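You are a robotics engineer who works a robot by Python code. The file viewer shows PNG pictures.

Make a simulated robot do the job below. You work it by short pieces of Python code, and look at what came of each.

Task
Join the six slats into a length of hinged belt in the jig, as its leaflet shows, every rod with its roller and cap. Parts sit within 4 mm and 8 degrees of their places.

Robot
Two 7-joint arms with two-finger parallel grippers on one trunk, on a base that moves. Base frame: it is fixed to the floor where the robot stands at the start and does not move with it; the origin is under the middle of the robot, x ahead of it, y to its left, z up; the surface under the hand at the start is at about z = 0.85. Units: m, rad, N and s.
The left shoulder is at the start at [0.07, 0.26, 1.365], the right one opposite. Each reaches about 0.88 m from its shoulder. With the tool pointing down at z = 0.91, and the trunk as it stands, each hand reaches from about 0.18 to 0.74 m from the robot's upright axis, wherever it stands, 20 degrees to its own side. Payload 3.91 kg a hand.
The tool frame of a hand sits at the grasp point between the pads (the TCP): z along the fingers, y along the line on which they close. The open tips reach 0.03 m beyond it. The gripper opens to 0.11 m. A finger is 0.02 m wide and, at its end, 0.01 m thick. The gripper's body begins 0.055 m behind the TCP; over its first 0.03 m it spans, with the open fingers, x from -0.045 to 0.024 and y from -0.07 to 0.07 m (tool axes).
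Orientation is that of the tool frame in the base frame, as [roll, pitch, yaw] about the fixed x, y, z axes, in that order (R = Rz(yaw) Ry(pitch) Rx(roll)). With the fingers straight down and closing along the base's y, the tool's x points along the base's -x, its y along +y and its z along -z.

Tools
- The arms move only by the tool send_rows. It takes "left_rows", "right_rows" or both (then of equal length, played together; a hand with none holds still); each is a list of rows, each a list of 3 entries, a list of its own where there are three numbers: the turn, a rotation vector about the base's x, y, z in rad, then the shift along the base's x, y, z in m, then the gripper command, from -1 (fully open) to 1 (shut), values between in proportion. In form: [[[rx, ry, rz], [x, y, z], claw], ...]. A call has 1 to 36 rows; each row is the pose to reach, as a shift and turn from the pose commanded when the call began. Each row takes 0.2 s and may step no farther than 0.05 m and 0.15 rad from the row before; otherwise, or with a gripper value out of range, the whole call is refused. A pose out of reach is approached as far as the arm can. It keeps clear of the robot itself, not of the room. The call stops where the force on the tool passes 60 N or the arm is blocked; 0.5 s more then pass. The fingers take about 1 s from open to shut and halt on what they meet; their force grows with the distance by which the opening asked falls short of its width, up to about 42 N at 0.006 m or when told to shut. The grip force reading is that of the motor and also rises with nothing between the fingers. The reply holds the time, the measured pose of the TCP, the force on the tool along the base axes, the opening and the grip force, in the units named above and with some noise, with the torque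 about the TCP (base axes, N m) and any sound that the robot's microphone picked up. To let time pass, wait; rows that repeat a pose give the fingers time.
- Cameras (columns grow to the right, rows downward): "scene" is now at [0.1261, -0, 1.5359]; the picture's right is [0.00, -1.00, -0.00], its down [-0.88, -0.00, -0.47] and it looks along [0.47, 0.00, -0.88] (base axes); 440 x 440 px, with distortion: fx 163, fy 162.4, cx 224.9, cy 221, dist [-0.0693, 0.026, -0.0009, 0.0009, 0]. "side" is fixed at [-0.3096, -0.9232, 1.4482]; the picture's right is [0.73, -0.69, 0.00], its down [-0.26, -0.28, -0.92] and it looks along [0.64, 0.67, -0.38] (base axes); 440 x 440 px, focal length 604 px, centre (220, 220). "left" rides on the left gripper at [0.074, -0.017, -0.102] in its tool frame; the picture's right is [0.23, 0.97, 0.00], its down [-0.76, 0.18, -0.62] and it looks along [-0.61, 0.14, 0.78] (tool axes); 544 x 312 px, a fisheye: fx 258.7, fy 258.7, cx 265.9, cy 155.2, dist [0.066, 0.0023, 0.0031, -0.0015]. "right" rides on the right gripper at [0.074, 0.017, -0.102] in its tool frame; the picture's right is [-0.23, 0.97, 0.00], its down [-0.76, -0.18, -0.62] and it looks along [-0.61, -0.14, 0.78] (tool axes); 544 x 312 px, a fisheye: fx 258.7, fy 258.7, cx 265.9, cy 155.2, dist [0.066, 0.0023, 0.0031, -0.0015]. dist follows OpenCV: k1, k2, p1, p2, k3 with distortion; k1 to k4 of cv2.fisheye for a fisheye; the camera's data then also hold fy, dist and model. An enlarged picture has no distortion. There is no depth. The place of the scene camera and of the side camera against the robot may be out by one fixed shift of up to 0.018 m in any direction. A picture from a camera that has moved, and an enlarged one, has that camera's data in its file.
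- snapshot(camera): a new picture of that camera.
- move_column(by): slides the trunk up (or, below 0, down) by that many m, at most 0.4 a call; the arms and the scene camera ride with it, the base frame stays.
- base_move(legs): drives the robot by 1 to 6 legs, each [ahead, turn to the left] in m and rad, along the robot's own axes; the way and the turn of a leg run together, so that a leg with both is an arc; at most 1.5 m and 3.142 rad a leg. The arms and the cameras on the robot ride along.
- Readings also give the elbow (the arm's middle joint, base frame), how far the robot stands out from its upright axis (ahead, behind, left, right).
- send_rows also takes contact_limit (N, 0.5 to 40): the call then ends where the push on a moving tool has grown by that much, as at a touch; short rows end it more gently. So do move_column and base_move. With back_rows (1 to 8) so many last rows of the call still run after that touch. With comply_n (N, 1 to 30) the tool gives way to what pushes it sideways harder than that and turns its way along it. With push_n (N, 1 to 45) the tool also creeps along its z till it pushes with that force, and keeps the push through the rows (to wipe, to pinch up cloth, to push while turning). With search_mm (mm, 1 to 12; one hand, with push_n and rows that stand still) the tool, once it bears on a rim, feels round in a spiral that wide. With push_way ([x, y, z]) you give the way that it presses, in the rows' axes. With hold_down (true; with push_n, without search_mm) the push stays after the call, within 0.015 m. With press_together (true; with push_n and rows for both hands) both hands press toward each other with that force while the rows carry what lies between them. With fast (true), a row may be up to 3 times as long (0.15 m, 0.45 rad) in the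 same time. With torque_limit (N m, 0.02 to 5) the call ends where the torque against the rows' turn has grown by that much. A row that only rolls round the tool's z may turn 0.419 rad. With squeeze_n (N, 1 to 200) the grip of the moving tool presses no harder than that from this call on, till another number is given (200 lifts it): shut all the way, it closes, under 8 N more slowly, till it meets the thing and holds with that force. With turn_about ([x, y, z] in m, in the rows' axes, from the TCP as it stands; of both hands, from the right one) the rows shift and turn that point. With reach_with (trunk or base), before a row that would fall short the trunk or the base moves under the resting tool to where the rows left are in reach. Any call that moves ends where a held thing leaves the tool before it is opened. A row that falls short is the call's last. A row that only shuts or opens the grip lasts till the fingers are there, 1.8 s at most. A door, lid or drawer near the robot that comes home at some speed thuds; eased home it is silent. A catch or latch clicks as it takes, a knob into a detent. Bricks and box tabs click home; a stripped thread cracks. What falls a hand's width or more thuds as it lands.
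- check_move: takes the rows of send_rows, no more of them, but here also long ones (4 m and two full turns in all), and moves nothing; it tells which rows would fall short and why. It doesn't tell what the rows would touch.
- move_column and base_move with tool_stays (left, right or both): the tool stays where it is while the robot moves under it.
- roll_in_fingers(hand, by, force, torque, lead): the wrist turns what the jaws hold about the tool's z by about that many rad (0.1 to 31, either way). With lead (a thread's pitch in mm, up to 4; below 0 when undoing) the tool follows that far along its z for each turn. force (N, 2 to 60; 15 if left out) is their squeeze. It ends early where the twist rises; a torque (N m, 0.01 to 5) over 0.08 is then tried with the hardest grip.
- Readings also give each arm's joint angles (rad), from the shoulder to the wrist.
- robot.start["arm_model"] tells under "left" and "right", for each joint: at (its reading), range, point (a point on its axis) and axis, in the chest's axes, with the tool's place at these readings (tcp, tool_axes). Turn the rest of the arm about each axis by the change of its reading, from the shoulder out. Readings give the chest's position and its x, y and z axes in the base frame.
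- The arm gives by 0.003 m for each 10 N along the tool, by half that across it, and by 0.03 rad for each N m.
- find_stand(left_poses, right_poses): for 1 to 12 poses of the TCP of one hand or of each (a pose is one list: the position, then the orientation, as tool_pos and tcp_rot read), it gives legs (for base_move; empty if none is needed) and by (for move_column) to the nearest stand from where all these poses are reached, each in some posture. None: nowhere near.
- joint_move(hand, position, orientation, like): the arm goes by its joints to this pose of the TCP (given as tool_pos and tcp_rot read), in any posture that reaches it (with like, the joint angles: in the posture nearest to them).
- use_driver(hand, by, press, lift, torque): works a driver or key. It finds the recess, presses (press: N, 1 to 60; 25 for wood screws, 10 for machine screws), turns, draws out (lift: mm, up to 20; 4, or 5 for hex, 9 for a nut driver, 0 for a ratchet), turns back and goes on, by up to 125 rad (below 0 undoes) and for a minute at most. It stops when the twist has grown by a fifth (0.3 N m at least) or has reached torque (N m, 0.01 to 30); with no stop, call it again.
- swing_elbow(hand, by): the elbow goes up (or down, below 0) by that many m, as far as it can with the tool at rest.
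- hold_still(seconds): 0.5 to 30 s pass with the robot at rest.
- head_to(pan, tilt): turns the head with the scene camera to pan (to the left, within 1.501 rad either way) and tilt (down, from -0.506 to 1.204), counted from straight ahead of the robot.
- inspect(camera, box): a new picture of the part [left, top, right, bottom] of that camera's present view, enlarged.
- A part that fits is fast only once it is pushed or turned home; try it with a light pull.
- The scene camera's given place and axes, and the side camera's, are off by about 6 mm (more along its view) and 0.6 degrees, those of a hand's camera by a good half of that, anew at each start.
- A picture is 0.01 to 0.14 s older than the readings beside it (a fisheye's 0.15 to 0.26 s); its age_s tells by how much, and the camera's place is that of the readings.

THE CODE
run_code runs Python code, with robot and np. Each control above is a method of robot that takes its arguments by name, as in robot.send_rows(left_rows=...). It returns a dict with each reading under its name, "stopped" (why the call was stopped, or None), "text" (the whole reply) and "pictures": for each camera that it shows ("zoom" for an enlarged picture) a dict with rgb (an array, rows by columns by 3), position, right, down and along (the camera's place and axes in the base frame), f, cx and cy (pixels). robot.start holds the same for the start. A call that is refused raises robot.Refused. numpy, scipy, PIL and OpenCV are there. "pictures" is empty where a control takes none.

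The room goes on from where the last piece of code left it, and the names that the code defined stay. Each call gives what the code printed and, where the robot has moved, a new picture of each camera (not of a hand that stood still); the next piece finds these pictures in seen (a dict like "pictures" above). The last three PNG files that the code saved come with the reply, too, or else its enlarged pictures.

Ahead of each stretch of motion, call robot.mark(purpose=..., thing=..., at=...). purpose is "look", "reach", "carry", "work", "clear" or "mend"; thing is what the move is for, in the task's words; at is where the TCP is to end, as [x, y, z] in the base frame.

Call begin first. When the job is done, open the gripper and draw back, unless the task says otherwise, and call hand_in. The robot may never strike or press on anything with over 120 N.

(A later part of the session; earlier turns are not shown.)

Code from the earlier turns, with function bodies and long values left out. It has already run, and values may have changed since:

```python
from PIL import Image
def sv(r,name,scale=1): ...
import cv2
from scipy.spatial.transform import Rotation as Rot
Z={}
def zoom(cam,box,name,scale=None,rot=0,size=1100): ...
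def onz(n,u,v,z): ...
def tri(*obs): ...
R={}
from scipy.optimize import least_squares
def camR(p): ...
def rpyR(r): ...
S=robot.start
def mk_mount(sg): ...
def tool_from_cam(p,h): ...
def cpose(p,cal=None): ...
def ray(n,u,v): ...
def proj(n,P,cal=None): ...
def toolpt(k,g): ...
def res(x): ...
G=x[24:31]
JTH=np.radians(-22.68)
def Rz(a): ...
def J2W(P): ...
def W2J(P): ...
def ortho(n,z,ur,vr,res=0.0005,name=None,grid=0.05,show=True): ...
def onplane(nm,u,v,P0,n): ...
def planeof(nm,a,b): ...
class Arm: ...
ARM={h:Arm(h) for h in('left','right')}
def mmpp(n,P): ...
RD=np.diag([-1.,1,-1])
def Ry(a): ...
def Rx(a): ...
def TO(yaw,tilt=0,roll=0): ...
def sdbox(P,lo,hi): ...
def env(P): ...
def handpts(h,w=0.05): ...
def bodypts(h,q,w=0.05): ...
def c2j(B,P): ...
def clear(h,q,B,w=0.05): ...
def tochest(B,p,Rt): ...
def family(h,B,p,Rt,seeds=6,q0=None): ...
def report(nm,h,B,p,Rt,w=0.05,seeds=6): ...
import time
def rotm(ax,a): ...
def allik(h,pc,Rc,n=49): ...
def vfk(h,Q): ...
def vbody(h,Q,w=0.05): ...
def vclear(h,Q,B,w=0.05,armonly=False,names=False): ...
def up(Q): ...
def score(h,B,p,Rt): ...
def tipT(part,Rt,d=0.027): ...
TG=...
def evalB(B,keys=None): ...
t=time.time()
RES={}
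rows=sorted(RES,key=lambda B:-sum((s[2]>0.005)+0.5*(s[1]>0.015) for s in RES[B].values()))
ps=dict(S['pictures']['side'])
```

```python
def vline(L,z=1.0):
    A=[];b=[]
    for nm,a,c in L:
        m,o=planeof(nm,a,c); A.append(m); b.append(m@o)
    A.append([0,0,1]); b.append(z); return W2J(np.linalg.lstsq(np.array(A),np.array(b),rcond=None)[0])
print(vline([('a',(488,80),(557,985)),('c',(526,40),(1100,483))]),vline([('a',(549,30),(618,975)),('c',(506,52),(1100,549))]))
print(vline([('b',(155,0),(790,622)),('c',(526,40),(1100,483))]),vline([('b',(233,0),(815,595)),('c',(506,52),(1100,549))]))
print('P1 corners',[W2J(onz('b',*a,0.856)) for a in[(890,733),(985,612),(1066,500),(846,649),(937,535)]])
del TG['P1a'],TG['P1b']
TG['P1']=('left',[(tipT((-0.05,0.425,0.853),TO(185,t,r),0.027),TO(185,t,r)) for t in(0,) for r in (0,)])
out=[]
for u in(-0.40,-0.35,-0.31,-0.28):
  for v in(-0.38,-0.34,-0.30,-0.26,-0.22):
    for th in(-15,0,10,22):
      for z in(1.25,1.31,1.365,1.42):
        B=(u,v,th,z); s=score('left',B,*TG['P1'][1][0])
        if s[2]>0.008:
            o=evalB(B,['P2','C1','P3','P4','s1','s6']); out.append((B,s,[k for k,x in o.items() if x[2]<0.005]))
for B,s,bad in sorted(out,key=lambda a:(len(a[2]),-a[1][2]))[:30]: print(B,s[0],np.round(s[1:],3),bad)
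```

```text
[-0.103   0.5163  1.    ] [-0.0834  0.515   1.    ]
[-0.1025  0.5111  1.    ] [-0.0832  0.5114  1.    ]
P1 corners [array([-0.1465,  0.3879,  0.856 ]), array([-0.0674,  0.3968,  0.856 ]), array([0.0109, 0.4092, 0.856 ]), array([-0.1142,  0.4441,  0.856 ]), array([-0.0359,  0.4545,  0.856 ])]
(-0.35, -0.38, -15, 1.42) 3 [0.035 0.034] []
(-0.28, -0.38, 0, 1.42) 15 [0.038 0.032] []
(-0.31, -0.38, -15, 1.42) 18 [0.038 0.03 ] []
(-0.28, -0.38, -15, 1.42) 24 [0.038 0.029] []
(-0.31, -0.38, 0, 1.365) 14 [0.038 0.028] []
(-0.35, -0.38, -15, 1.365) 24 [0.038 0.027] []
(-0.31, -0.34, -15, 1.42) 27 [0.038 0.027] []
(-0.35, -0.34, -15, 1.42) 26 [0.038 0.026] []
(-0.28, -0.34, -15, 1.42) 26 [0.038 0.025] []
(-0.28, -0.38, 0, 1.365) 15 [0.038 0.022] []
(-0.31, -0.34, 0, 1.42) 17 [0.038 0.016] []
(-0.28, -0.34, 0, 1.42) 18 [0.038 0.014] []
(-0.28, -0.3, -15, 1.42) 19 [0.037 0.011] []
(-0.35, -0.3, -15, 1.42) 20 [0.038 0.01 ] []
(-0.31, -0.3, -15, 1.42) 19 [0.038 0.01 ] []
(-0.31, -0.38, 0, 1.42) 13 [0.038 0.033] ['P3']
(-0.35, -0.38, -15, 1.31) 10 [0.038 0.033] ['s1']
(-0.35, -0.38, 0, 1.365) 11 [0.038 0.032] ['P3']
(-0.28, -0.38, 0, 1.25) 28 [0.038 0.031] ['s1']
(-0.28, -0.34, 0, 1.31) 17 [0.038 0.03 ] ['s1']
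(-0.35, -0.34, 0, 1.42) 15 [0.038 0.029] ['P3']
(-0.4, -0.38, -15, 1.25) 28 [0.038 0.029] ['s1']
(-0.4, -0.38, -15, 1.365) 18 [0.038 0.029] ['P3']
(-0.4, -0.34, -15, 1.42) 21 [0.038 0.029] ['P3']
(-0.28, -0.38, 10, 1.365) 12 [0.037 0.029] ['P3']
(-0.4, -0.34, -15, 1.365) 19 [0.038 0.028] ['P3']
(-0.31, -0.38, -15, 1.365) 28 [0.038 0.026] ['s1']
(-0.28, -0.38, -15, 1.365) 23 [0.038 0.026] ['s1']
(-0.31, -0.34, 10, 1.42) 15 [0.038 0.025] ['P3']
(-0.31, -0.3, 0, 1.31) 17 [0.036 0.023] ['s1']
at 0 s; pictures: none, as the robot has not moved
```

```python
def score(h,B,p,Rt,w=0.04):
    Q=up(allik(h,*tochest(B,p,Rt)))
    if len(Q)<4: return 0,-1,-1
    c=vclear(h,Q,B,armonly=True); return len(Q),c.max(),c.min()
def handclear(h,p,Rt,w=0.04):
    H=handpts(h,w); e=env(p+H[:,:3]@Rt.T); m={k:(v-H[:,3]).min() for k,v in e.items()}; k=min(m,key=m.get); return m[k],k
for y in(95,105,115,125,135):
    print(y,[(t,'%.3f %s'%handclear('left',tipT((0.354,-0.408,0.858),TO(y,t)),TO(y,t))) for t in(30,45,60)])
TG['r5']=('left',[(tipT((0.354,-0.408,0.858),TO(y,t)),TO(y,t)) for y in(105,115) for t in(45,58)])
TG['cN']=('left',[(tipT((-0.134,-0.194,0.858),TO(y,45)),TO(y,45)) for y in(90,120,150,180)])
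TG['rN']=('left',[(tipT((-0.082,-0.185,0.858),TO(y,45)),TO(y,45)) for y in(90,120,150,180)])
for nm,u in(('bk1',-0.1),('bk5',0.1)):
    TG[nm]=('right',[(tipT((u,-0.125,0.905),TO(90,t)),TO(90,t)) for t in(0,-30,-50)]+[(tipT((u,-0.125,0.905),TO(-90,t)),TO(-90,t)) for t in(30,50,65)])
TG['C2l']=('left',[((-0.03,-0.355,0.89),TO(y)) for y in(4,184)])
out=[]; t=time.time()
for u in(-0.42,-0.38,-0.34,-0.30):
  for v in(-0.38,-0.34,-0.30,-0.26,-0.22,-0.18):
    for th in(-15,-7,0,10):
      o={}
      for z in(1.25,1.365,1.42):
        e=evalB((u,v,th,z),['rC','rB','cB','c2','rN','cN','r5','put1','put5','bk1','bk5','rod1','rod5','ins1','ins1e','ins5','ins5e'])
        for k,s in e.items(): o.setdefault(k,[]).append(s[2]>0.008)
      out.append(((u,v,th),o))
print(time.time()-t)
for B,o in sorted(out,key=lambda a:-sum(any(x)+0.2*x[1] for x in a[1].values()))[:25]:
    print(B,' '.join(k+':'+''.join('LMH'[i] for i in range(3) if x[i]) for k,x in o.items() if not x[1]))
for B in[(-0.31,-0.38,0,1.365),(-0.31,-0.38,0,1.42),(-0.33,-0.36,-5,1.365),(-0.33,-0.38,-8,1.39),(-0.31,-0.35,0,1.39)]:
    o=evalB(B,['P1','P2','C1','P3','P4','s1','s6','C2l','r5']); print(B,' '.join('%s(%d:%.0f/%.0f)'%(k,s[0],s[1]*1e3,s[2]*1e3) if s[0] else k+'(X)' for k,s in o.items()))
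```

```text
95 [(30, '-0.008 wallB'), (45, '-0.006 wallB'), (60, '-0.004 wallB')]
105 [(30, '-0.000 wallB'), (45, '-0.001 rib'), (60, '0.001 rib')]
115 [(30, '-0.008 rib'), (45, '-0.015 rib'), (60, '-0.008 rib')]
125 [(30, '-0.016 rib'), (45, '-0.028 rib'), (60, '-0.025 rib')]
135 [(30, '-0.022 rib'), (45, '-0.034 rib'), (60, '-0.035 rib')]
46.40167570114136
(-0.38, -0.22, 10) rC:L r5:
(-0.34, -0.22, 10) rC:L r5:
(-0.38, -0.22, 0) r5: ins1e:H
(-0.34, -0.18, 0) r5: put1:H
(-0.3, -0.22, 0) r5:L ins1e:
(-0.42, -0.18, 0) rC:L r5: rod1:H
(-0.34, -0.26, 10) rC:L r5: ins1e:H
(-0.38, -0.18, 0) r5: put1:H rod1:H
(-0.38, -0.18, 10) rC:L r5: put1:H
(-0.34, -0.18, -7) r5:L put1:H ins1e:
(-0.34, -0.18, 10) r5: put1:H rod5:H
(-0.3, -0.18, -7) r5:L put1:H ins1e:
(-0.42, -0.22, 0) rC:L r5: rod1:H ins5e:L
(-0.38, -0.18, -7) r5: rod1:H ins1e:H ins5e:L
(-0.3, -0.22, 10) r5: rod1:H ins1:H ins1e:H
(-0.3, -0.3, 10) rC:L r5:L rod1:H ins1:H ins1e:
(-0.34, -0.3, -15) ins1e: ins5e:
(-0.34, -0.26, -15) ins1e: ins5e:
(-0.34, -0.22, -15) ins1e: ins5e:
(-0.34, -0.22, 0) r5: ins1e:
(-0.3, -0.3, -15) ins1e: ins5e:
(-0.3, -0.26, -15) ins1e: ins5e:
(-0.3, -0.26, -7) ins1e: ins5e:
(-0.3, -0.22, -15) ins1e: ins5e:
(-0.3, -0.18, -15) ins1e: ins5e:
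(-0.31, -0.38, 0, 1.365) P1(14:38/28) P2(9:174/160) C1(9:123/119) P3(5:60/58) P4(15:75/59) s1(13:168/168) s6(13:168/168) C2l(14:100/86) r5(17:23/2)
(-0.31, -0.38, 0, 1.42) P1(13:38/33) P2(13:174/156) C1(5:122/119) P3(X) P4(14:74/65) s1(17:168/168) s6(15:168/168) C2l(13:126/101) r5(11:-25/-48)
(-0.33, -0.36, -5, 1.365) P1(16:38/19) P2(7:174/169) C1(12:123/102) P3(7:60/58) P4(15:75/57) s1(9:168/168) s6(13:168/168) C2l(15:119/102) r5(17:24/3)
(-0.33, -0.38, -8, 1.39) P1(18:38/31) P2(7:174/146) C1(10:123/119) P3(6:60/58) P4(15:73/59) s1(17:168/168) s6(14:168/168) C2l(14:124/107) r5(17:18/1)
(-0.31, -0.35, 0, 1.39) P1(16:38/14) P2(12:167/152) C1(12:123/103) P3(6:65/58) P4(14:75/59) s1(14:168/168) s6(14:168/168) C2l(13:107/86) r5(17:13/-11)
at 0 s; pictures: none, as the robot has not moved
```

```python
def rodscore(B,t):
    L=[(tipT((-0.143,v,0.870),TO(0,t),0.025),TO(0,t)) for v in(-0.441,-0.62)]+[(tipT((u,v,0.90),TO(90,t),0.025),TO(90,t)) for u in(-0.1,0.1) for v in(-0.345,-0.11)]
    s=[score('right',B,p,Rt) for p,Rt in L]; return min(x[0] for x in s),min(x[2] for x in s)
for t in(0,-15):
  for th in(0,12,24):
    print('tilt',t,'heading',th)
    for u in(-0.34,-0.38,-0.42,-0.46,-0.5):
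        print(' ',u,' '.join('%5.2f:%s'%(v,'/'.join('%2d'%(s[0] if s[1]>0.008 else 0) for s in[rodscore((u,v,th,z),t) for z in(1.365,1.42)])) for v in(-0.34,-0.30,-0.26,-0.22,-0.18)))
```

```text
tilt 0 heading 0
  -0.34 -0.34: 0/ 0 -0.30: 0/ 0 -0.26: 0/ 0 -0.22: 0/ 0 -0.18: 4/ 6
  -0.38 -0.34: 0/ 0 -0.30: 0/ 0 -0.26: 0/ 0 -0.22: 0/ 0 -0.18: 0/ 8
  -0.42 -0.34: 0/ 0 -0.30: 0/ 0 -0.26: 0/ 0 -0.22: 0/ 0 -0.18: 0/ 7
  -0.46 -0.34: 0/ 0 -0.30: 0/ 0 -0.26: 0/ 0 -0.22: 0/ 0 -0.18: 0/ 0
  -0.5 -0.34: 0/ 0 -0.30: 0/ 0 -0.26: 0/ 0 -0.22: 0/ 0 -0.18: 0/ 0
tilt 0 heading 12
  -0.34 -0.34: 0/ 0 -0.30: 0/ 0 -0.26: 0/ 5 -0.22: 0/ 8 -0.18: 0/10
  -0.38 -0.34: 0/ 0 -0.30: 0/ 0 -0.26: 7/ 8 -0.22:10/ 0 -0.18: 0/12
  -0.42 -0.34: 0/ 0 -0.30: 0/ 0 -0.26:10/ 7 -0.22:12/ 0 -0.18: 0/13
  -0.46 -0.34: 0/ 0 -0.30: 0/ 0 -0.26:11/ 0 -0.22: 0/ 9 -0.18: 0/13
  -0.5 -0.34: 0/ 0 -0.30: 0/ 0 -0.26: 0/ 4 -0.22: 0/ 0 -0.18:13/11
tilt 0 heading 24
  -0.34 -0.34: 0/ 6 -0.30: 0/ 5 -0.26: 0/ 7 -0.22: 0/ 7 -0.18: 0/ 6
  -0.38 -0.34: 6/ 9 -0.30: 4/10 -0.26: 0/11 -0.22: 0/10 -0.18: 0/ 5
  -0.42 -0.34:10/11 -0.30: 9/13 -0.26: 8/ 8 -0.22: 5/10 -0.18:11/ 6
  -0.46 -0.34:12/ 4 -0.30:12/12 -0.26: 7/ 0 -0.22: 0/ 9 -0.18:12/10
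  -0.5 -0.34: 0/ 4 -0.30:12/ 0 -0.26: 8/ 5 -0.22: 0/10 -0.18:13/ 8
tilt -15 heading 0
  -0.34 -0.34: 0/ 0 -0.30: 0/ 0 -0.26: 0/ 0 -0.22: 0/ 0 -0.18: 0/ 9
  -0.38 -0.34: 0/ 0 -0.30: 0/ 0 -0.26: 0/ 0 -0.22: 0/ 6 -0.18: 0/10
  -0.42 -0.34: 0/ 0 -0.30: 0/ 0 -0.26: 4/ 7 -0.22: 6/ 0 -0.18:11/16
  -0.46 -0.34: 0/ 0 -0.30: 0/ 0 -0.26: 0/ 0 -0.22:11/10 -0.18: 0/16
  -0.5 -0.34: 0/ 0 -0.30: 0/ 0 -0.26: 0/ 0 -0.22: 0/ 0 -0.18:14/11
tilt -15 heading 12
  -0.34 -0.34: 0/ 0 -0.30: 0/ 0 -0.26: 0/ 0 -0.22: 0/ 0 -0.18: 0/ 6
  -0.38 -0.34: 0/ 0 -0.30: 0/ 0 -0.26: 0/ 0 -0.22: 0/ 0 -0.18: 0/11
  -0.42 -0.34: 0/ 0 -0.30: 0/ 0 -0.26: 0/ 0 -0.22: 0/ 4 -0.18: 0/11
  -0.46 -0.34: 5/ 4 -0.30: 4/ 8 -0.26: 0/10 -0.22: 6/11 -0.18: 0/11
  -0.5 -0.34: 0/ 0 -0.30: 8/ 9 -0.26: 9/ 4 -0.22:12/14 -0.18: 6/12
tilt -15 heading 24
  -0.34 -0.34: 0/ 0 -0.30: 0/ 0 -0.26: 0/ 0 -0.22: 0/ 0 -0.18: 0/ 0
  -0.38 -0.34: 0/ 0 -0.30: 0/ 0 -0.26: 0/ 0 -0.22: 0/ 0 -0.18: 0/ 0
  -0.42 -0.34: 0/ 0 -0.30: 0/ 0 -0.26: 0/ 0 -0.22: 0/ 4 -0.18: 0/ 0
  -0.46 -0.34: 0/ 0 -0.30: 0/ 0 -0.26: 0/ 5 -0.22: 0/11 -0.18: 6/ 5
  -0.5 -0.34: 4/ 8 -0.30: 0/ 9 -0.26: 5/ 7 -0.22: 6/10 -0.18:13/ 5
at 0 s; pictures: none, as the robot has not moved
```

```python
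from scipy.spatial.transform import Slerp
from scipy.interpolate import PchipInterpolator, CubicSpline
LAST=dict(S); LOG=[]
def upd(r):
    for k,v in r.items():
        if k not in('pictures','text','stopped'): LAST[k]=v
    LOG.append({k:v for k,v in r.items() if k!='pictures'}); return r
def curB():
    x,y,th=LAST['robot x, y, heading']; c=W2J(LAST['chest position']); return (c[0],c[1],np.degrees(th-JTH),c[2])
print(curB())
for B in[(-0.34,-0.345,-15,1.415),(-0.33,-0.35,-15,1.41)]:
    o=evalB(B,['P1','P2','C1','P3','P4','s1','s6','C2l','r5']); print(B,' '.join('%s(%d:%.0f/%.0f)'%(k,s[0],s[1]*1e3,s[2]*1e3) if s[0] else k+'(X)' for k,s in o.items()))
    for h in ARM: print(h,vclear(h,ARM[h].at,B,0.11,names=True),c2j(B,ARM[h].tcp))
def simlegs(B,legs):
    u,v,th=B[0],B[1],np.radians(B[2]); out=[]
    for d,a in legs:
        for i in range(20):
            u+=d/20*np.cos(th+a/40); v+=d/20*np.sin(th+a/40); th+=a/20; out.append((u,v,np.degrees(th),B[3]))
    return out
legs=[[0.06,0],[0.1,np.radians(-37.6)]]
B0=curB(); path=simlegs((*B0[:3],1.415),legs); print(path[-1],[min(vclear(h,ARM[h].at,b,0.11)[0] for b in path) for h in ARM])
```

```text
(np.float64(-0.4899486446230144), np.float64(-0.3794572356366885), np.float64(22.62270422048692), np.float64(1.3652))
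(-0.34, -0.345, -15, 1.415) P1(27:38/27) P2(10:174/145) C1(16:123/113) P3(10:61/58) P4(15:69/56) s1(21:168/168) s6(15:168/168) C2l(14:140/122) r5(11:9/0)
left (array([0.0562]), ['wallB']) [ 0.2924 -0.3347  1.1994]
right (array([0.1889]), ['leaf']) [ 0.0932 -0.7579  1.2261]
(-0.33, -0.35, -15, 1.41) P1(30:38/26) P2(6:153/146) C1(17:123/101) P3(13:62/58) P4(16:66/53) s1(20:168/168) s6(14:168/168) C2l(13:126/113) r5(20:28/9)
left (array([0.0462]), ['wallB']) [ 0.3024 -0.3397  1.1944]
right (array([0.1785]), ['leaf']) [ 0.1032 -0.7629  1.2211]
(np.float64(-0.3365640577237932), np.float64(-0.3498293345309878), np.float64(-14.977295779513089), 1.415) [np.float64(0.05276982354567307), np.float64(0.1413281298006226)]
at 0 s; pictures: none, as the robot has not moved
```

```python
robot.mark(purpose='reach',thing='the first slat',at=J2W([0.296,-0.34,1.199]).tolist())
r=upd(robot.move_column(by=0.05)); print(r['stopped'],r['chest position'])
r=upd(robot.base_move(legs=[[0.06,0],[0.1,float(np.radians(-37.6))]])); print(r['text']); print(curB())
```

```text
None [0.0013, 0.0004, 1.4125]
clock: 4.6
left_tool_pos: [0.7383, -0.2722, 1.1995]
left_tcp_rot: [3.139, -0.003, 2.476]
left_contact_force: [-0.1, -0.9, -1.0]
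left_wrist_torque: [0.02, -0.04, -0.01]
left_grip_width: 0.11
left_finger_force: 0.0
left_joint angles: [1.777, 0.279, -1.805, 1.276, -1.461, 0.241, 2.557]
left_elbow: [0.7038, -0.0357, 1.4839]
right_tool_pos: [0.3887, -0.5825, 1.2259]
right_tcp_rot: [3.14, 0.0, 2.476]
right_contact_force: [-0.7, 0.7, -0.6]
right_wrist_torque: [0.02, 0.01, 0.03]
right_grip_width: 0.1099
right_finger_force: 0.1
right_joint angles: [1.902, 0.658, -1.838, 1.785, -1.457, 0.243, 2.677]
right_elbow: [0.1559, -0.6301, 1.5091]
trunk travel left (down, up): [-0.924, 0.016]
robot x, y, heading: [0.1523, -0.0283, -0.665]
stands out: [0.661, 0.284, 0.411, 0.545]
chest position: [0.1516, -0.033, 1.4127]
chest axes: [[0.7873, -0.6165, 0.0001], [0.6165, 0.7873, 0.0014], [-0.0009, -0.001, 1.0]]
head pan, tilt: [0.002, 1.079]
(np.float64(-0.3381844840068008), np.float64(-0.3525594745317909), np.float64(-15.421693376199745), np.float64(1.4127))
at 5 s; pictures: scene, right, left, side
```

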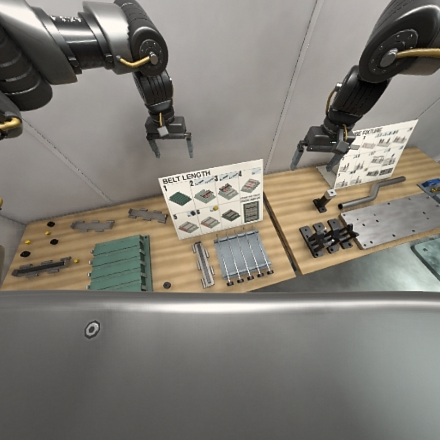

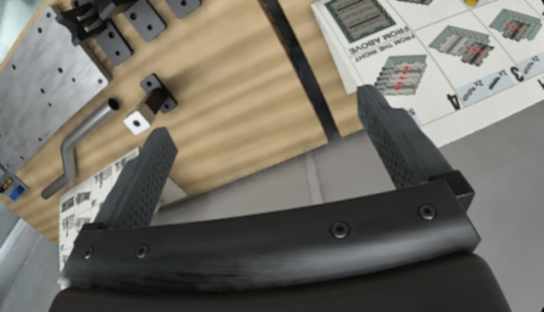

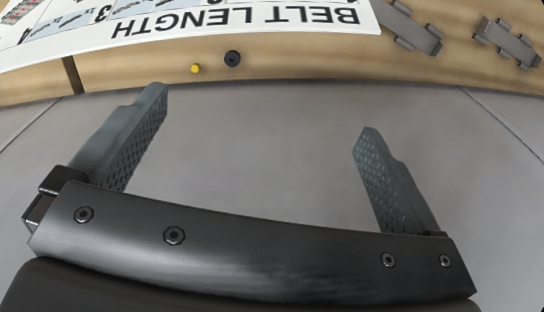

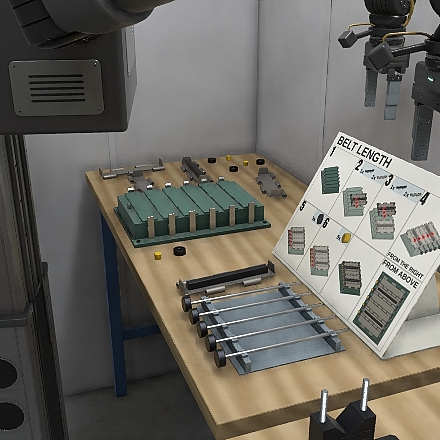

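```python
zoom('left',[150,10,290,100],'lb')
zoom('left',[350,0,544,110],'lP34')
zoom('scene',[10,195,190,300],'s2')
print(W2J(onz('lb',0,0,0.85)))
for h in ARM:
    p=seen[h]; t,Rt=tool_from_cam(p,h); print(h,t-LAST[h+'_tool_pos'],Rot.from_matrix(Rt@rpyR(LAST[h+'_tcp_rot']).T).as_rotvec())
for k in('NL','NR','FR','FL','rolA','rolB','cap2','roller'): print(k,proj('s2',R[k]))
```

```text
[ 0.2275 -0.534   0.85  ]
left [-0.0022 -0.0003  0.0007] [-0.0039 -0.0012 -0.0002]
right [ 0.0002  0.     -0.0009] [0.0014 0.0006 0.001 ]
NL [ 460.738  1026.5787]
NR [808.5912 924.4966]
FR [798.2428 458.9763]
FL [519.8645 521.7301]
rolA [254.2197 506.3146]
rolB [ 80.4326 581.8511]
cap2 [398.2991 622.5566]
roller [956.704  759.6248]
at 5 s; pictures: lb.png, lP34.png, s2.png
```

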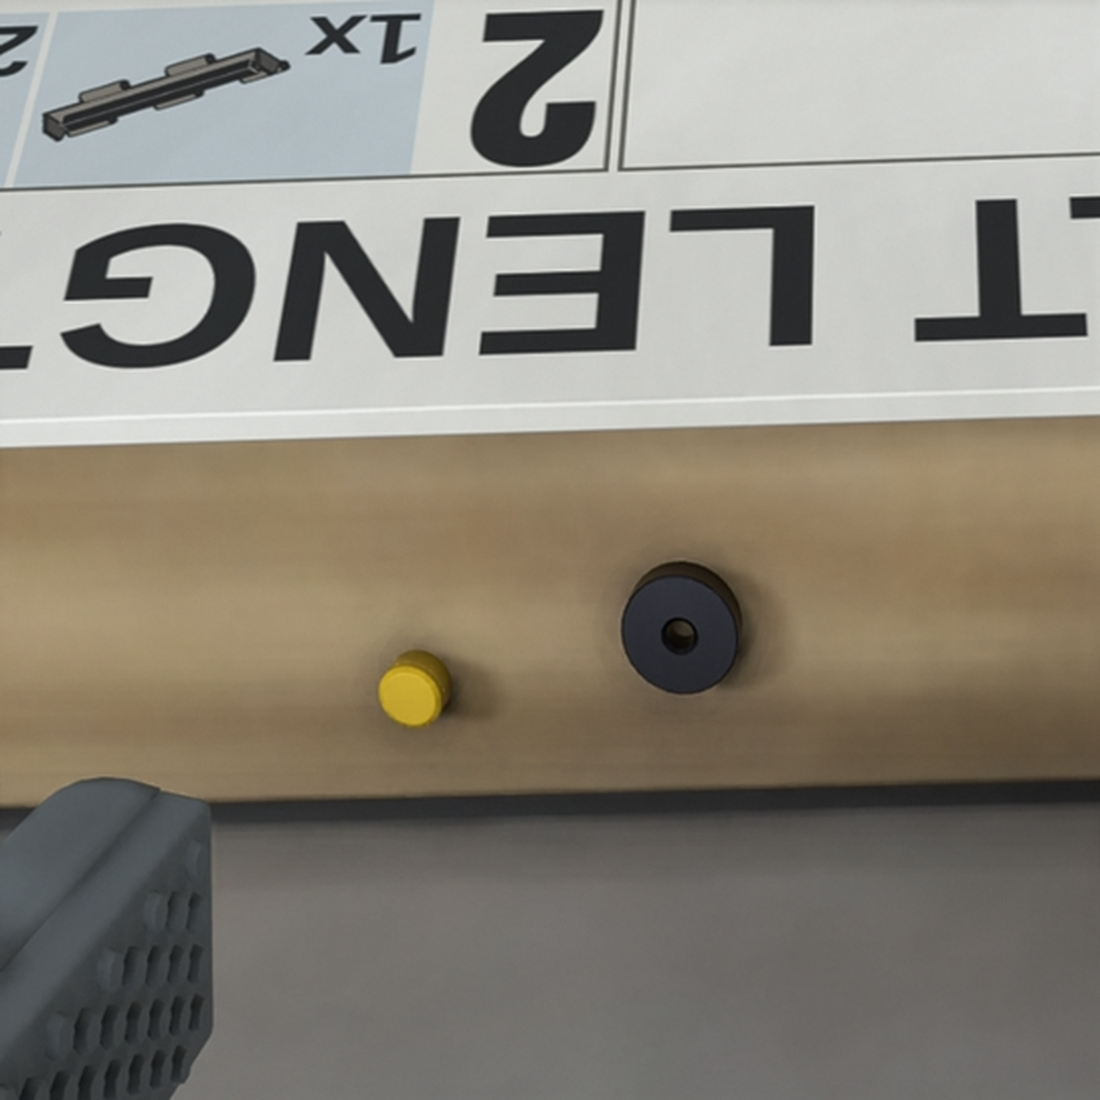

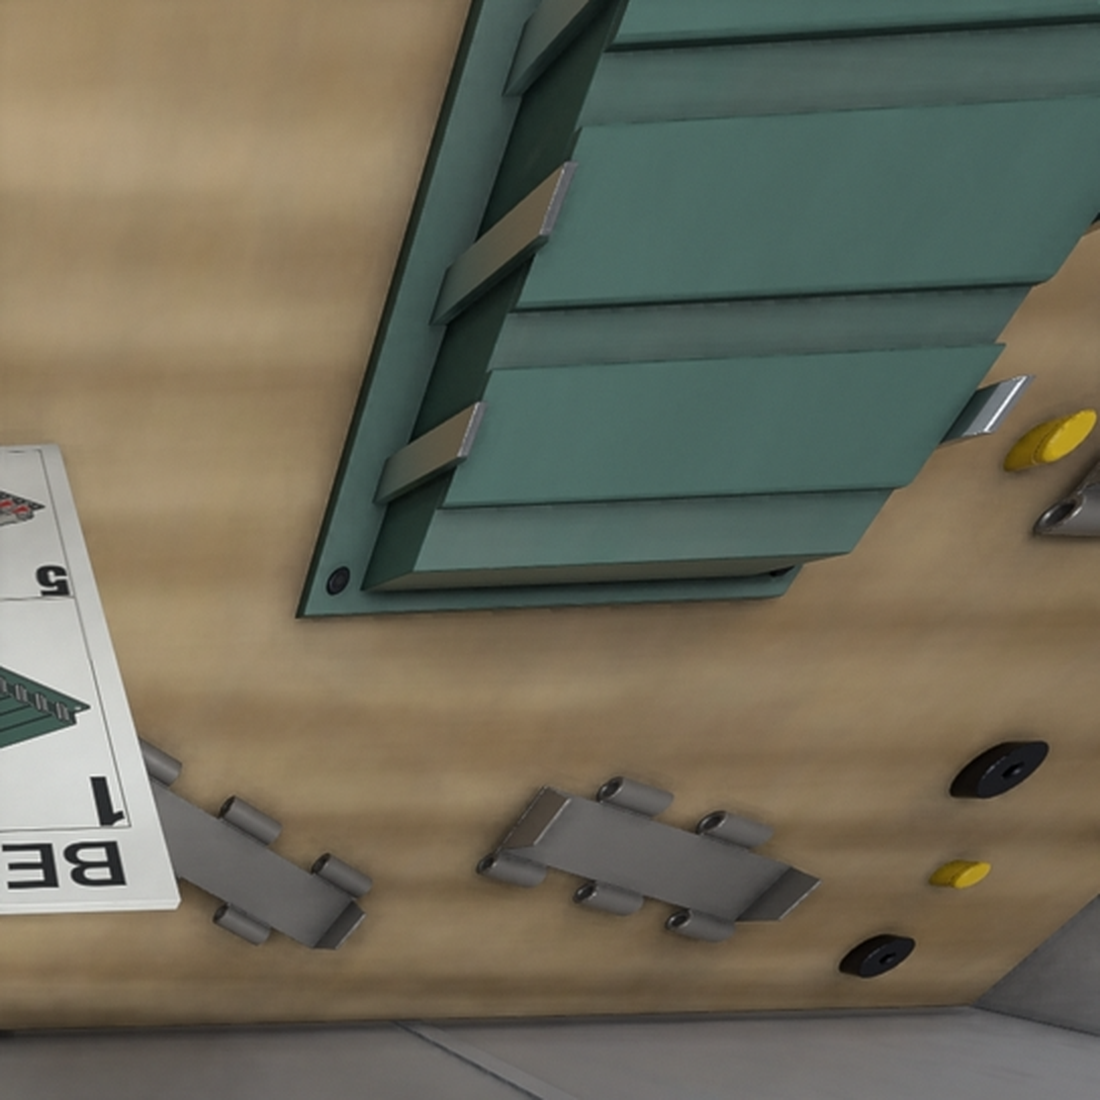

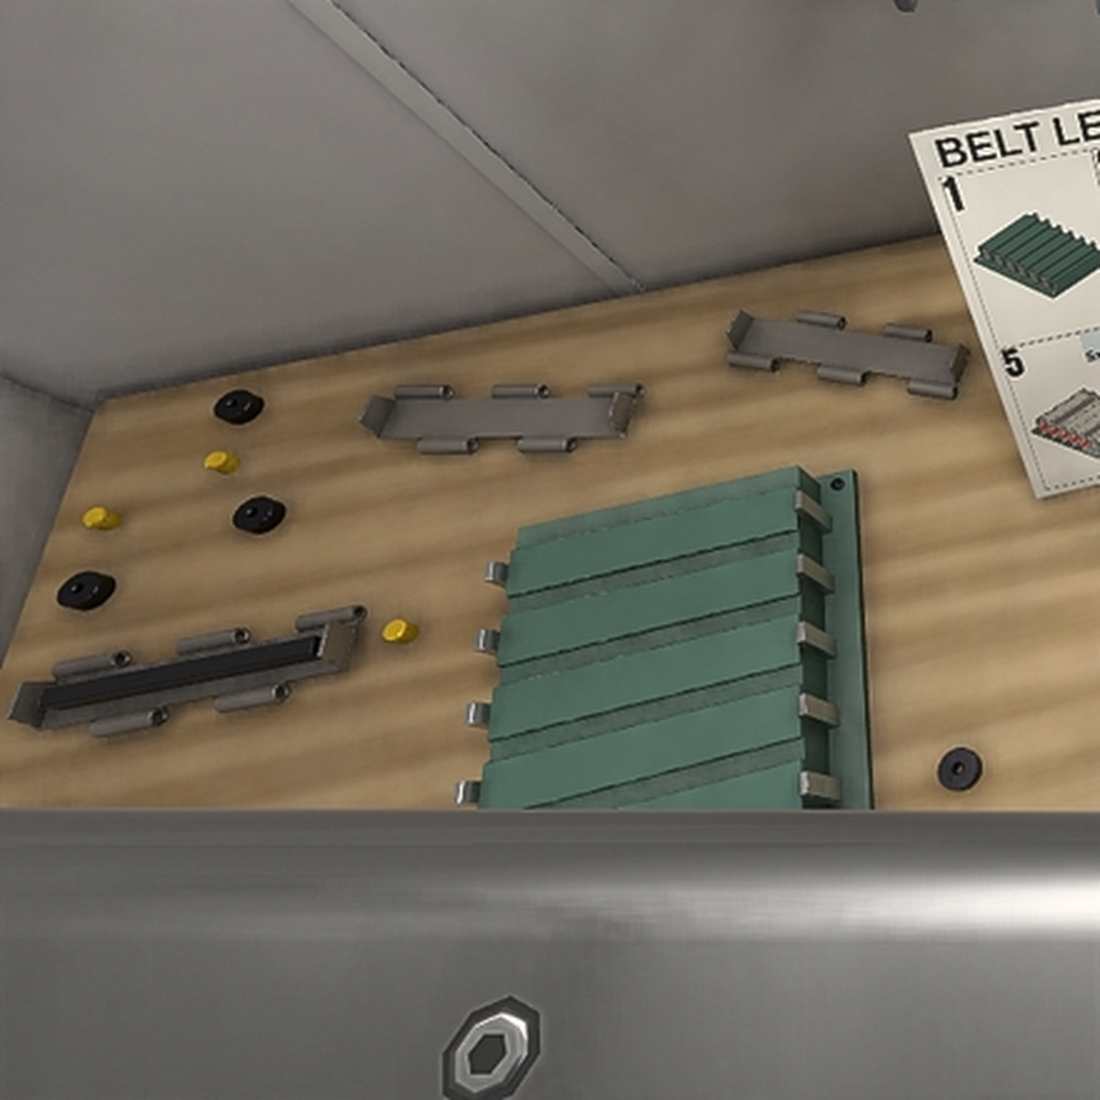

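```python
for k,uv,z in[('FR',(412,571),0.8997),('FL',(851,551),0.8997),('bFR',(298,616),0.86),('scr',(339,581),0.862),('rolA',(1013,771),0.862)]:
    print(k,proj('lP34',R[k])-uv,W2J(onz('lP34',*uv,z))-W2J(R[k]))
print('roller5',W2J(onz('lb',680,635,0.862)),'cap5',W2J(onz('lb',411,697,0.864)),'edge',W2J(onz('lb',600,789,0.85)))
print('leaf TL',W2J(onz('lP34',179,897,1.117)))
print('back strip',vline([('lP34',(392,1021),(545,1100)),('s2',(289,0),(622,292))]),vline([('lP34',(412,1021),(572,1100)),('s2',(332,0),(641,289))]))
zoom('side',[355,50,440,170],'a')
TL=tool_from_cam(seen['left'],'left')
for k in('c++','c-+','c+-','c--'): print(k,proj('a',TL[0]+TL[1]@toolpt(k,G)))
TR=tool_from_cam(seen['right'],'right')
for k in('c++','c-+','c+-','c--'): print(k,proj('a',TR[0]+TR[1]@toolpt(k,G)))
```

```text
FR [3.5845 3.4518] [-0.0012 -0.0023  0.    ]
FL [-0.0444  2.8669] [-0.0009 -0.0013  0.0003]
bFR [9.3266 0.052 ] [-0.0002 -0.0051  0.0001]
scr [2.0137 5.2715] [-0.0019 -0.002   0.0003]
rolA [ 1.3422 -3.3916] [ 0.0017  0.002  -0.0005]
roller5 [ 0.3533 -0.4097  0.862 ] cap5 [ 0.3652 -0.4766  0.864 ] edge [ 0.3952 -0.4369  0.85  ]
leaf TL [ 0.2545 -0.2687  1.117 ]
back strip [0.4187 0.0874 1.    ] [0.3965 0.0529 1.    ]
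c++ [416.2844 520.2747]
c-+ [498.7826 518.2653]
c+- [580.6965 633.7833]
c-- [670.3567 631.453 ]
c++ [ 836.4185 1018.2284]
c-+ [ 962.0315 1014.442 ]
c+- [1162.5269 1274.3908]
c-- [1305.4993 1269.5345]
at 5 s; pictures: a.png
```

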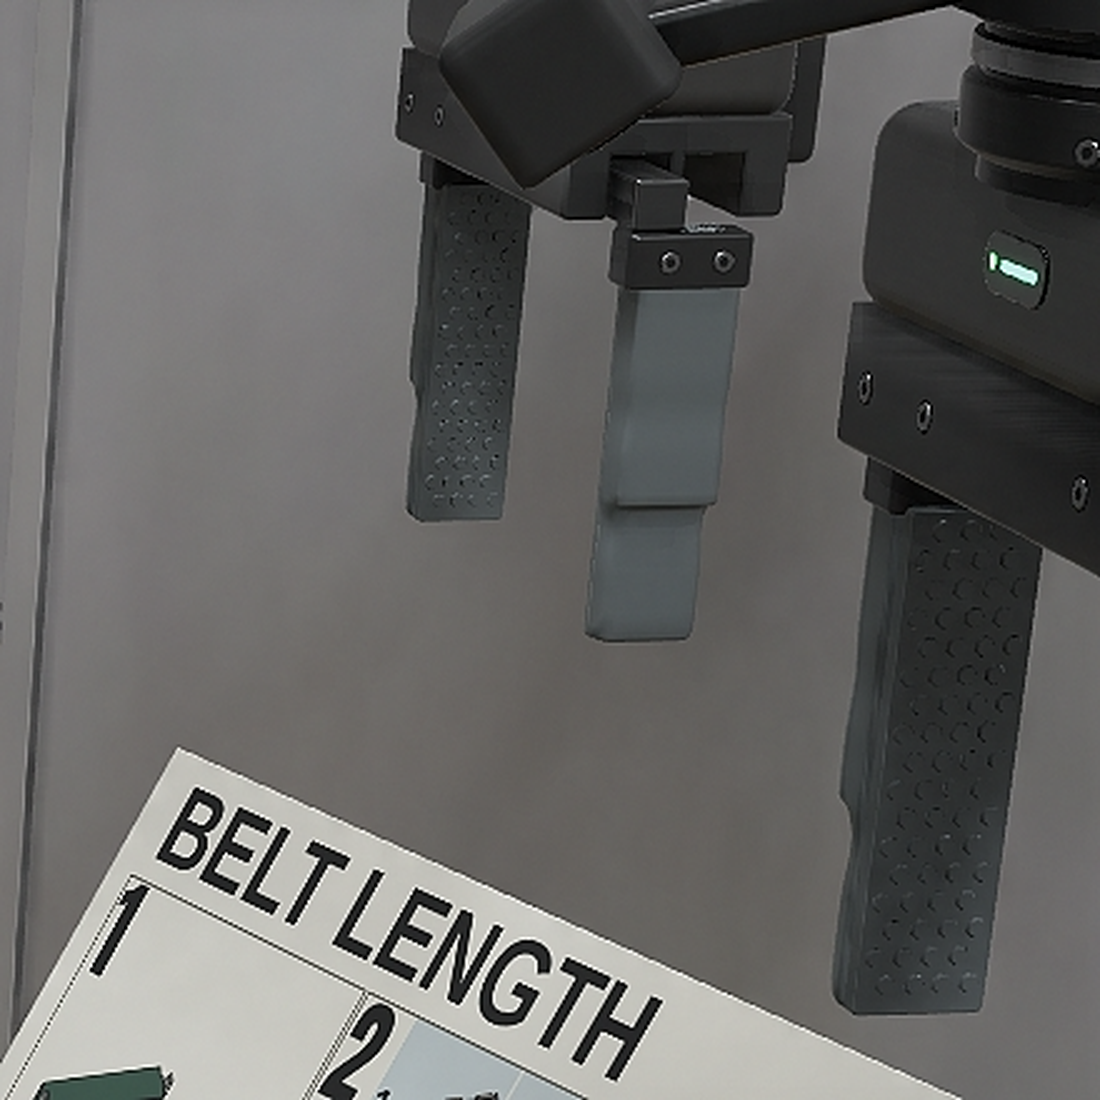

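```python
from scipy.ndimage import gaussian_filter1d
RJ=lambda: Rz(JTH)
def actual(h):
    p=robot.snapshot(camera=h)['pictures'][h]; t,Rt=tool_from_cam(p,h); return W2J(t),RJ().T@Rt
EUL={'left':np.array([-15.,0,0]),'right':np.array([-15.,0,0])}; GRIP={'left':0.11,'right':0.11}
def eul(Rt,near):
    e=Rot.from_matrix(Rt@RD.T).as_euler('ZYX',degrees=True); e[0]+=360*np.round((near[0]-e[0])/360); return e
def claw(w): return float(np.clip(1-w/0.055,-1,1))
def W(p,yaw,tilt=0,roll=0,g=None,v=1.0): return dict(x=np.r_[p,yaw,tilt,roll].astype(float),g=g,v=v)
def mkpath(h,wps,vmax=0.042,wmax=0.14,blend=0.8,start=None,n=None):
    p0,R0=start or actual(h); e0=eul(R0,EUL[h]); X=[np.r_[p0,e0,GRIP[h]]]; V=[]
    for w in wps: X.append(np.r_[w['x'],X[-1][6] if w['g'] is None else w['g']]); V.append(w['v'])
    D=[X[0][None]]
    for a,b,v in zip(X[:-1],X[1:],V):
        s=np.linspace(0,1,11)[:,None]; Rs=Rot.from_euler('ZYX',(a+(b-a)*s)[:,3:6],degrees=True); ang=(Rs[1:]*Rs[:-1].inv()).magnitude().sum()
        c=max(np.linalg.norm(b[:3]-a[:3])/(vmax*v),ang/(wmax*min(1,v*1.5)),abs(b[6]-a[6])/0.025,0.05); m=max(int(np.ceil(c*20)),1)
        D.append(a+(b-a)*np.linspace(0,1,m+1)[1:,None])
    D=np.vstack(D); k=int(blend*20*2.5)
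    if k>0:
        D=np.vstack([np.tile(D[0],(k,1)),D,np.tile(D[-1],(k,1))]); D=gaussian_filter1d(D,blend*20,axis=0,mode='nearest',truncate=2.5); D=D[k//2:len(D)-k//2]
    N=n or int(np.ceil((len(D)-1)/20)); idx=np.linspace(0,len(D)-1,N+1)[1:]
    Y=np.array([np.interp(idx,np.arange(len(D)),D[:,j]) for j in range(7)]).T; Y[-1]=X[-1]
    return dict(h=h,p0=p0,R0=R0,Y=Y)
def torows(P,i0=0,i1=None):
    Y=P['Y'][i0:i1]; p0,R0=(P['p0'],P['R0']) if i0==0 else (P['Y'][i0-1,:3],TO(*P['Y'][i0-1,3:6])); rows=[]; prev=np.zeros(3)
    for y in Y:
        rv=Rot.from_matrix(RJ()@TO(*y[3:6])@R0.T@RJ().T).as_rotvec(); a=np.linalg.norm(rv)
        if a>1e-6:
            alt=rv*(1-2*np.pi/a)
            if np.linalg.norm(alt-prev)<np.linalg.norm(rv-prev): rv=alt
        prev=rv; rows.append([[float(t) for t in rv],[float(t) for t in RJ()@(y[:3]-p0)],claw(y[6])])
    return rows
def check(P,held=None,B=None,verbose=True,ask=True):
    h=P['h']; B=B or curB(); q=np.array(LAST[h+'_joint angles']); worst=(9,'',0); best=(9,'',0); nmin=(99,0); hc=(9,'',0); oc=(9,'',0); j7=[]; trk=(9,'',0)
    for i,y in enumerate(P['Y']):
        Rt=TO(*y[3:6]); Q=up(allik(h,*tochest(B,y[:3],Rt)))
        if len(Q)<nmin[0]: nmin=(len(Q),i)
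        c=handclear(h,y[:3],Rt,max(y[6],0.02)); hc=min(hc,(round(c[0],3),c[1],i))
        if held is not None:
            e=env(y[:3]+held@Rt.T); k=min(e,key=lambda k:e[k].min() if k not in('table',) else 9); oc=min(oc,(round(e[k].min(),3),k,i))
        if len(Q):
            c,ks=vclear(h,Q,B,armonly=True,names=True); worst=min(worst,(round(c.min(),3),ks[c.argmin()],i)); best=min(best,(round(c.max(),3),ks[c.argmax()],i))
            j=np.argmin(((Q-q)**2).sum(1)); q=Q[j]; j7.append(q[6]); trk=min(trk,(round(c[j],3),ks[j],i))
    txt=robot.check_move(**{h+'_rows':torows(P,0,36)})['text'] if ask else ''
    if verbose: print(h,'rows',len(P['Y']),'nmin',nmin,'arm best/track/worst',[tuple(map(str,a)) for a in(best,trk,worst)],'hand',tuple(map(str,hc)),'held',tuple(map(str,oc)),'qend',np.round(q,2),'j7 %.2f..%.2f'%(min(j7),max(j7)) if j7 else '','|',txt)
def brief(r,h):
    extra=[l for l in r['text'].split('\n') if not any(l.startswith(k) for k in('clock','left_','right_','trunk','robot x','stands','chest','head pan'))]
    print(' t=%.1f'%r['clock'],'stop:',r['stopped'],'F',RJ().T@r[h+'_contact_force'],'T',RJ().T@r[h+'_wrist_torque'],'w',r[h+'_grip_width'],'gf',r[h+'_finger_force'],'q',r[h+'_joint angles'],'elb',W2J(r[h+'_elbow']),'zc',r['chest position'][2],extra)
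def run(*Ps,**kw):
    N=len(Ps[0]['Y']); nc=int(np.ceil(N/36)); cut=np.linspace(0,N,nc+1).round().astype(int)
    for a,b in zip(cut[:-1],cut[1:]):
        r=upd(robot.send_rows(**{P['h']+'_rows':torows(P,a,b) for P in Ps},**kw))
        for P in Ps: EUL[P['h']]=P['Y'][b-1,3:6].copy(); GRIP[P['h']]=P['Y'][b-1,6]
        if r['stopped']: break
    for P in Ps:
        h=P['h']; brief(r,h); p,Rt=actual(h); EUL[h]=eul(Rt,EUL[h]); print('  at',p,np.round(EUL[h],2),'err mm',np.round((p-P['Y'][-1,:3])*1e3,1),'reading-cam',np.round((W2J(r[h+'_tool_pos'])-p)*1e3,1))
    return r
def mark(purpose,thing,p): robot.mark(purpose=purpose,thing=thing,at=[float(x) for x in J2W(p)])
# slat model: x toward the three-knuckle side, y along the slat, z from the knuckle axis
def slatlines(cleat=False):
    L=[]; zt=0.001
    L+=[[(-0.0175,-0.1,zt),(-0.0175,0.1,zt)],[(0.0175,-0.1,zt),(0.0175,0.1,zt)]]
    for y in(-0.1,0.1): L+=[[(-0.0175,y,zt),(0.0175,y,zt)],[(-0.0175,y,zt),(-0.012,y,0.023)],[(0.0175,y,zt),(0.012,y,0.023)],[(-0.012,y,0.023),(0.012,y,0.023)]]
    for x,ys in((0.025,(-0.08,0,0.08)),(-0.025,(-0.04,0.04))):
        for y in ys:
            for e in(-0.0195,0.0195):
                a=np.linspace(0,2*np.pi,17); c=np.c_[x+0.006*np.cos(a),np.full(17,y+e),0.006*np.sin(a)]; L+=[[c[i],c[i+1]] for i in range(16)]
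    return np.array(L,float)
def slatJ(sp,P): return np.asarray(P)@Rz(np.radians(sp[2])).T+[sp[0],sp[1],sp[3] if len(sp)>3 else 0.856]
def overlay(n,LJ,name=None,col=(255,0,0)):
    p=Z[n]; im=np.array(Image.fromarray(p['rgb']).resize((int(round(p['rgb'].shape[1]*p['s'])),int(round(p['rgb'].shape[0]*p['s']))),Image.LANCZOS))
    q=proj(p,J2W(LJ))-0.5
    for a,b in q:
        if np.abs(np.r_[a,b]).max()<2e4: cv2.line(im,tuple(int(t) for t in np.round(a*8)),tuple(int(t) for t in np.round(b*8)),col,1,cv2.LINE_AA,3)
    Image.fromarray(im).save((name or n)+'.png')
def fitslat(obs,sp0):
    f=lambda x:np.concatenate([(proj(n,J2W(slatJ(x,P)))-[u,v]) for n,P,u,v in obs])
    s=least_squares(f,sp0,x_scale=[1e-3,1e-3,1]+[1e-3]*(len(sp0)-3)); print('slat',s.x,'res',np.round(s.fun,1)); return s.x
SL={'P1':np.array([-0.0514,0.426,-82.3]),'P2':np.array([-0.049,0.260,180.6]),'C1':np.array([0.122,0.338,1.5]),'P3':np.array([0.2865,0.1515,-14.2]),'P4':np.array([0.279,-0.121,160.6]),'C2':np.array([-0.029,-0.354,94.])}
overlay('sall',np.concatenate([slatJ(s,slatlines()) for s in SL.values()]),'a')
def slatgrasp(sp,off):
    return np.array([-0.00675 if off else 0.00675,off,0.027])
g=slatJ(SL['P4'],slatgrasp(None,0.035)); print(g)
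P=mkpath('left',[W((0.28,-0.2,1.19),-40,g=0.08),W((g[0],g[1],1.0),SL['P4'][2]-270,g=0.07),W(g+[0,0,0.05],SL['P4'][2]-270,g=0.07)]); check(P)
```

```text
[ 0.2737 -0.1563  0.883 ]
left rows 16 nmin (11, 4) arm best/track/worst [('0.054', 'leaf', '15'), ('0.052', 'leaf', '15'), ('0.049', 'wallB', '13')] hand ('0.046', 'leaf', '9') held ('9', '', '0') qend [ 1.44  0.6  -2.21  1.37 -0.85  0.03  0.74] j7 0.74..2.53 | every row is in reach
at 5 s; pictures: scene, side, a.png
```

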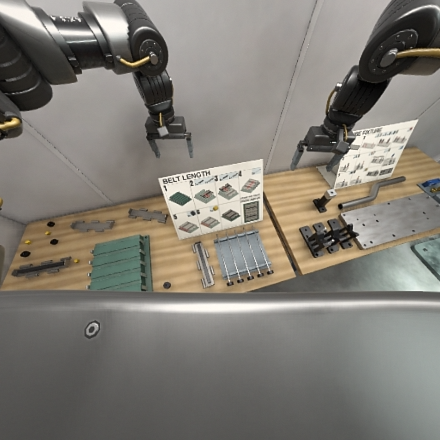

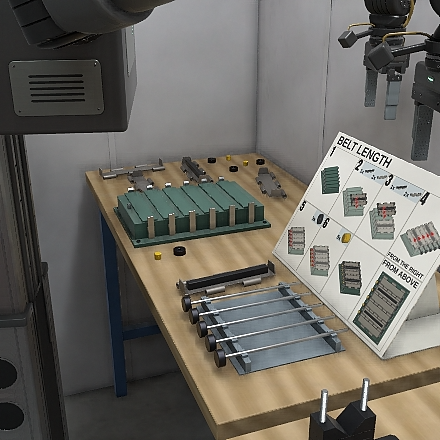

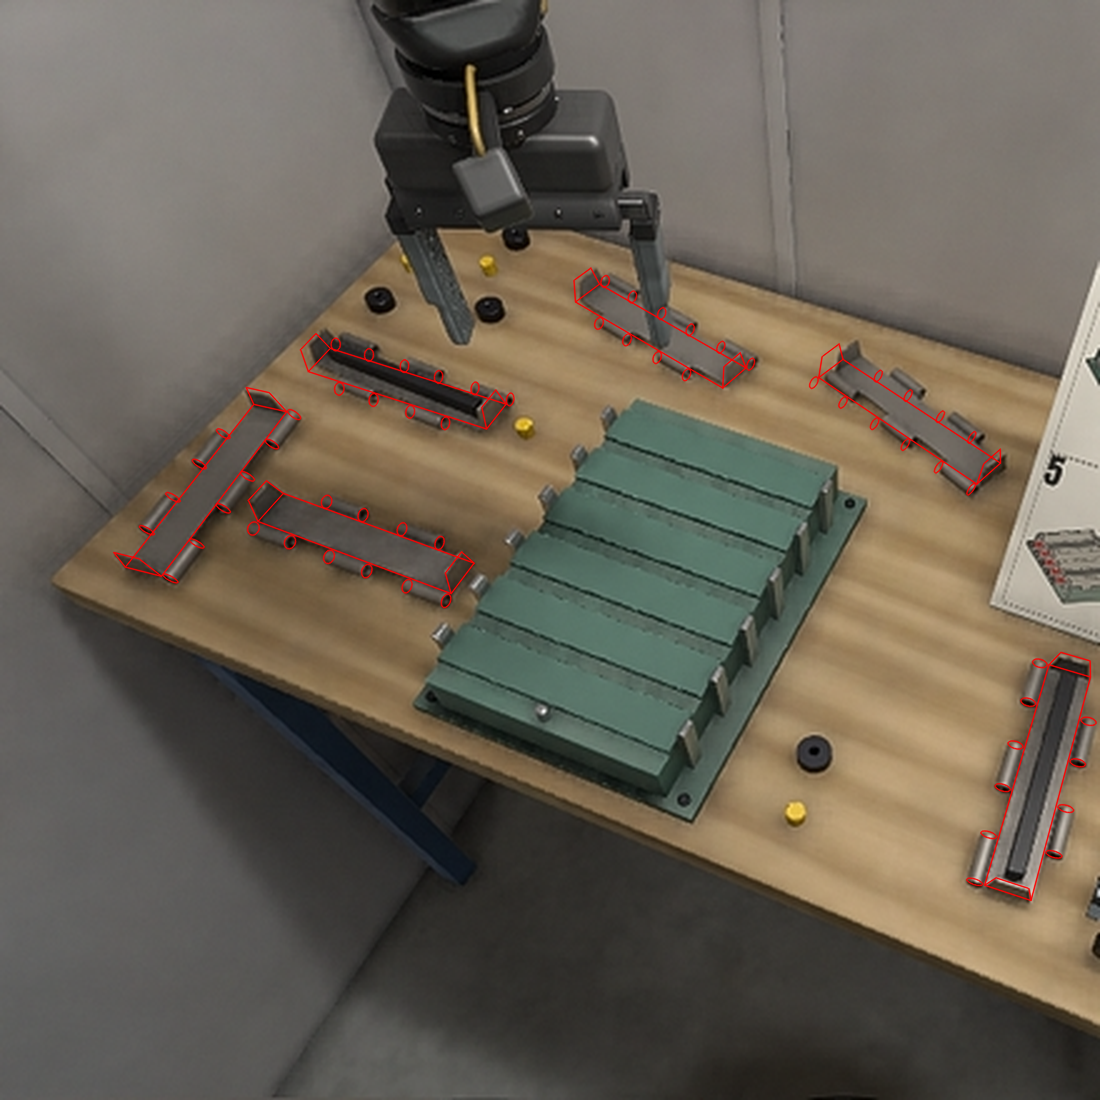

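```python
SL['P4']=fitslat([('sall',(0.0175,-0.1,0.001),835,371),('sall',(0.0175,0.1,0.001),975,484),('sall',(-0.0175,0.1,0.001),1005,471),('sall',(-0.012,-0.1,0.023),856,340),('sall',(0.012,-0.1,0.023),837,352)],SL['P4'])
g=slatJ(SL['P4'],slatgrasp(None,0.035)); print(g)
P=mkpath('left',[W((0.28,-0.2,1.19),-40,g=0.08),W((g[0],g[1],1.0),SL['P4'][2]-270,g=0.07),W(g+[0,0,0.04],SL['P4'][2]-270,g=0.07)]); check(P)
mark('reach','plain slat 1',g+[0,0,0.04]); run(P)
zoom('left',[130,0,410,230],'h1'); overlay('h1',slatJ(SL['P4'],slatlines()))
```

```text
slat [  0.2832  -0.1283 154.8266] res [-1.5 -0.   2.2  4.1 -1.2 -1.9 -0.  -1.   0.5 -1.7]
[ 0.2744 -0.1629  0.883 ]
left rows 17 nmin (11, 4) arm best/track/worst [('0.049', 'leaf', '15'), ('0.045', 'leaf', '16'), ('0.044', 'leaf', '16')] hand ('0.044', 'leaf', '10') held ('9', '', '0') qend [ 1.45  0.56 -2.28  1.35 -0.79  0.05  0.68] j7 0.68..2.53 | every row is in reach
 t=8.7 stop: None F [-0.2851  0.4228  0.4   ] T [0.0146 0.0169 0.    ] w 0.0701 gf 0.1 q [1.403, 0.588, -2.169, 1.326, -0.869, 0.019, 0.625] elb [ 0.159  -0.021   1.3414] zc 1.4133 ["left joints allow a turn about the tool's z of: [3.84, -2.618]"]
  at [ 0.2764 -0.1592  0.9231] [-114.86   -0.02   -0.01] err mm [2.  3.6 0.1] reading-cam [0.5 1.2 0.9]
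at 9 s; pictures: scene, left, side, h1.png
```

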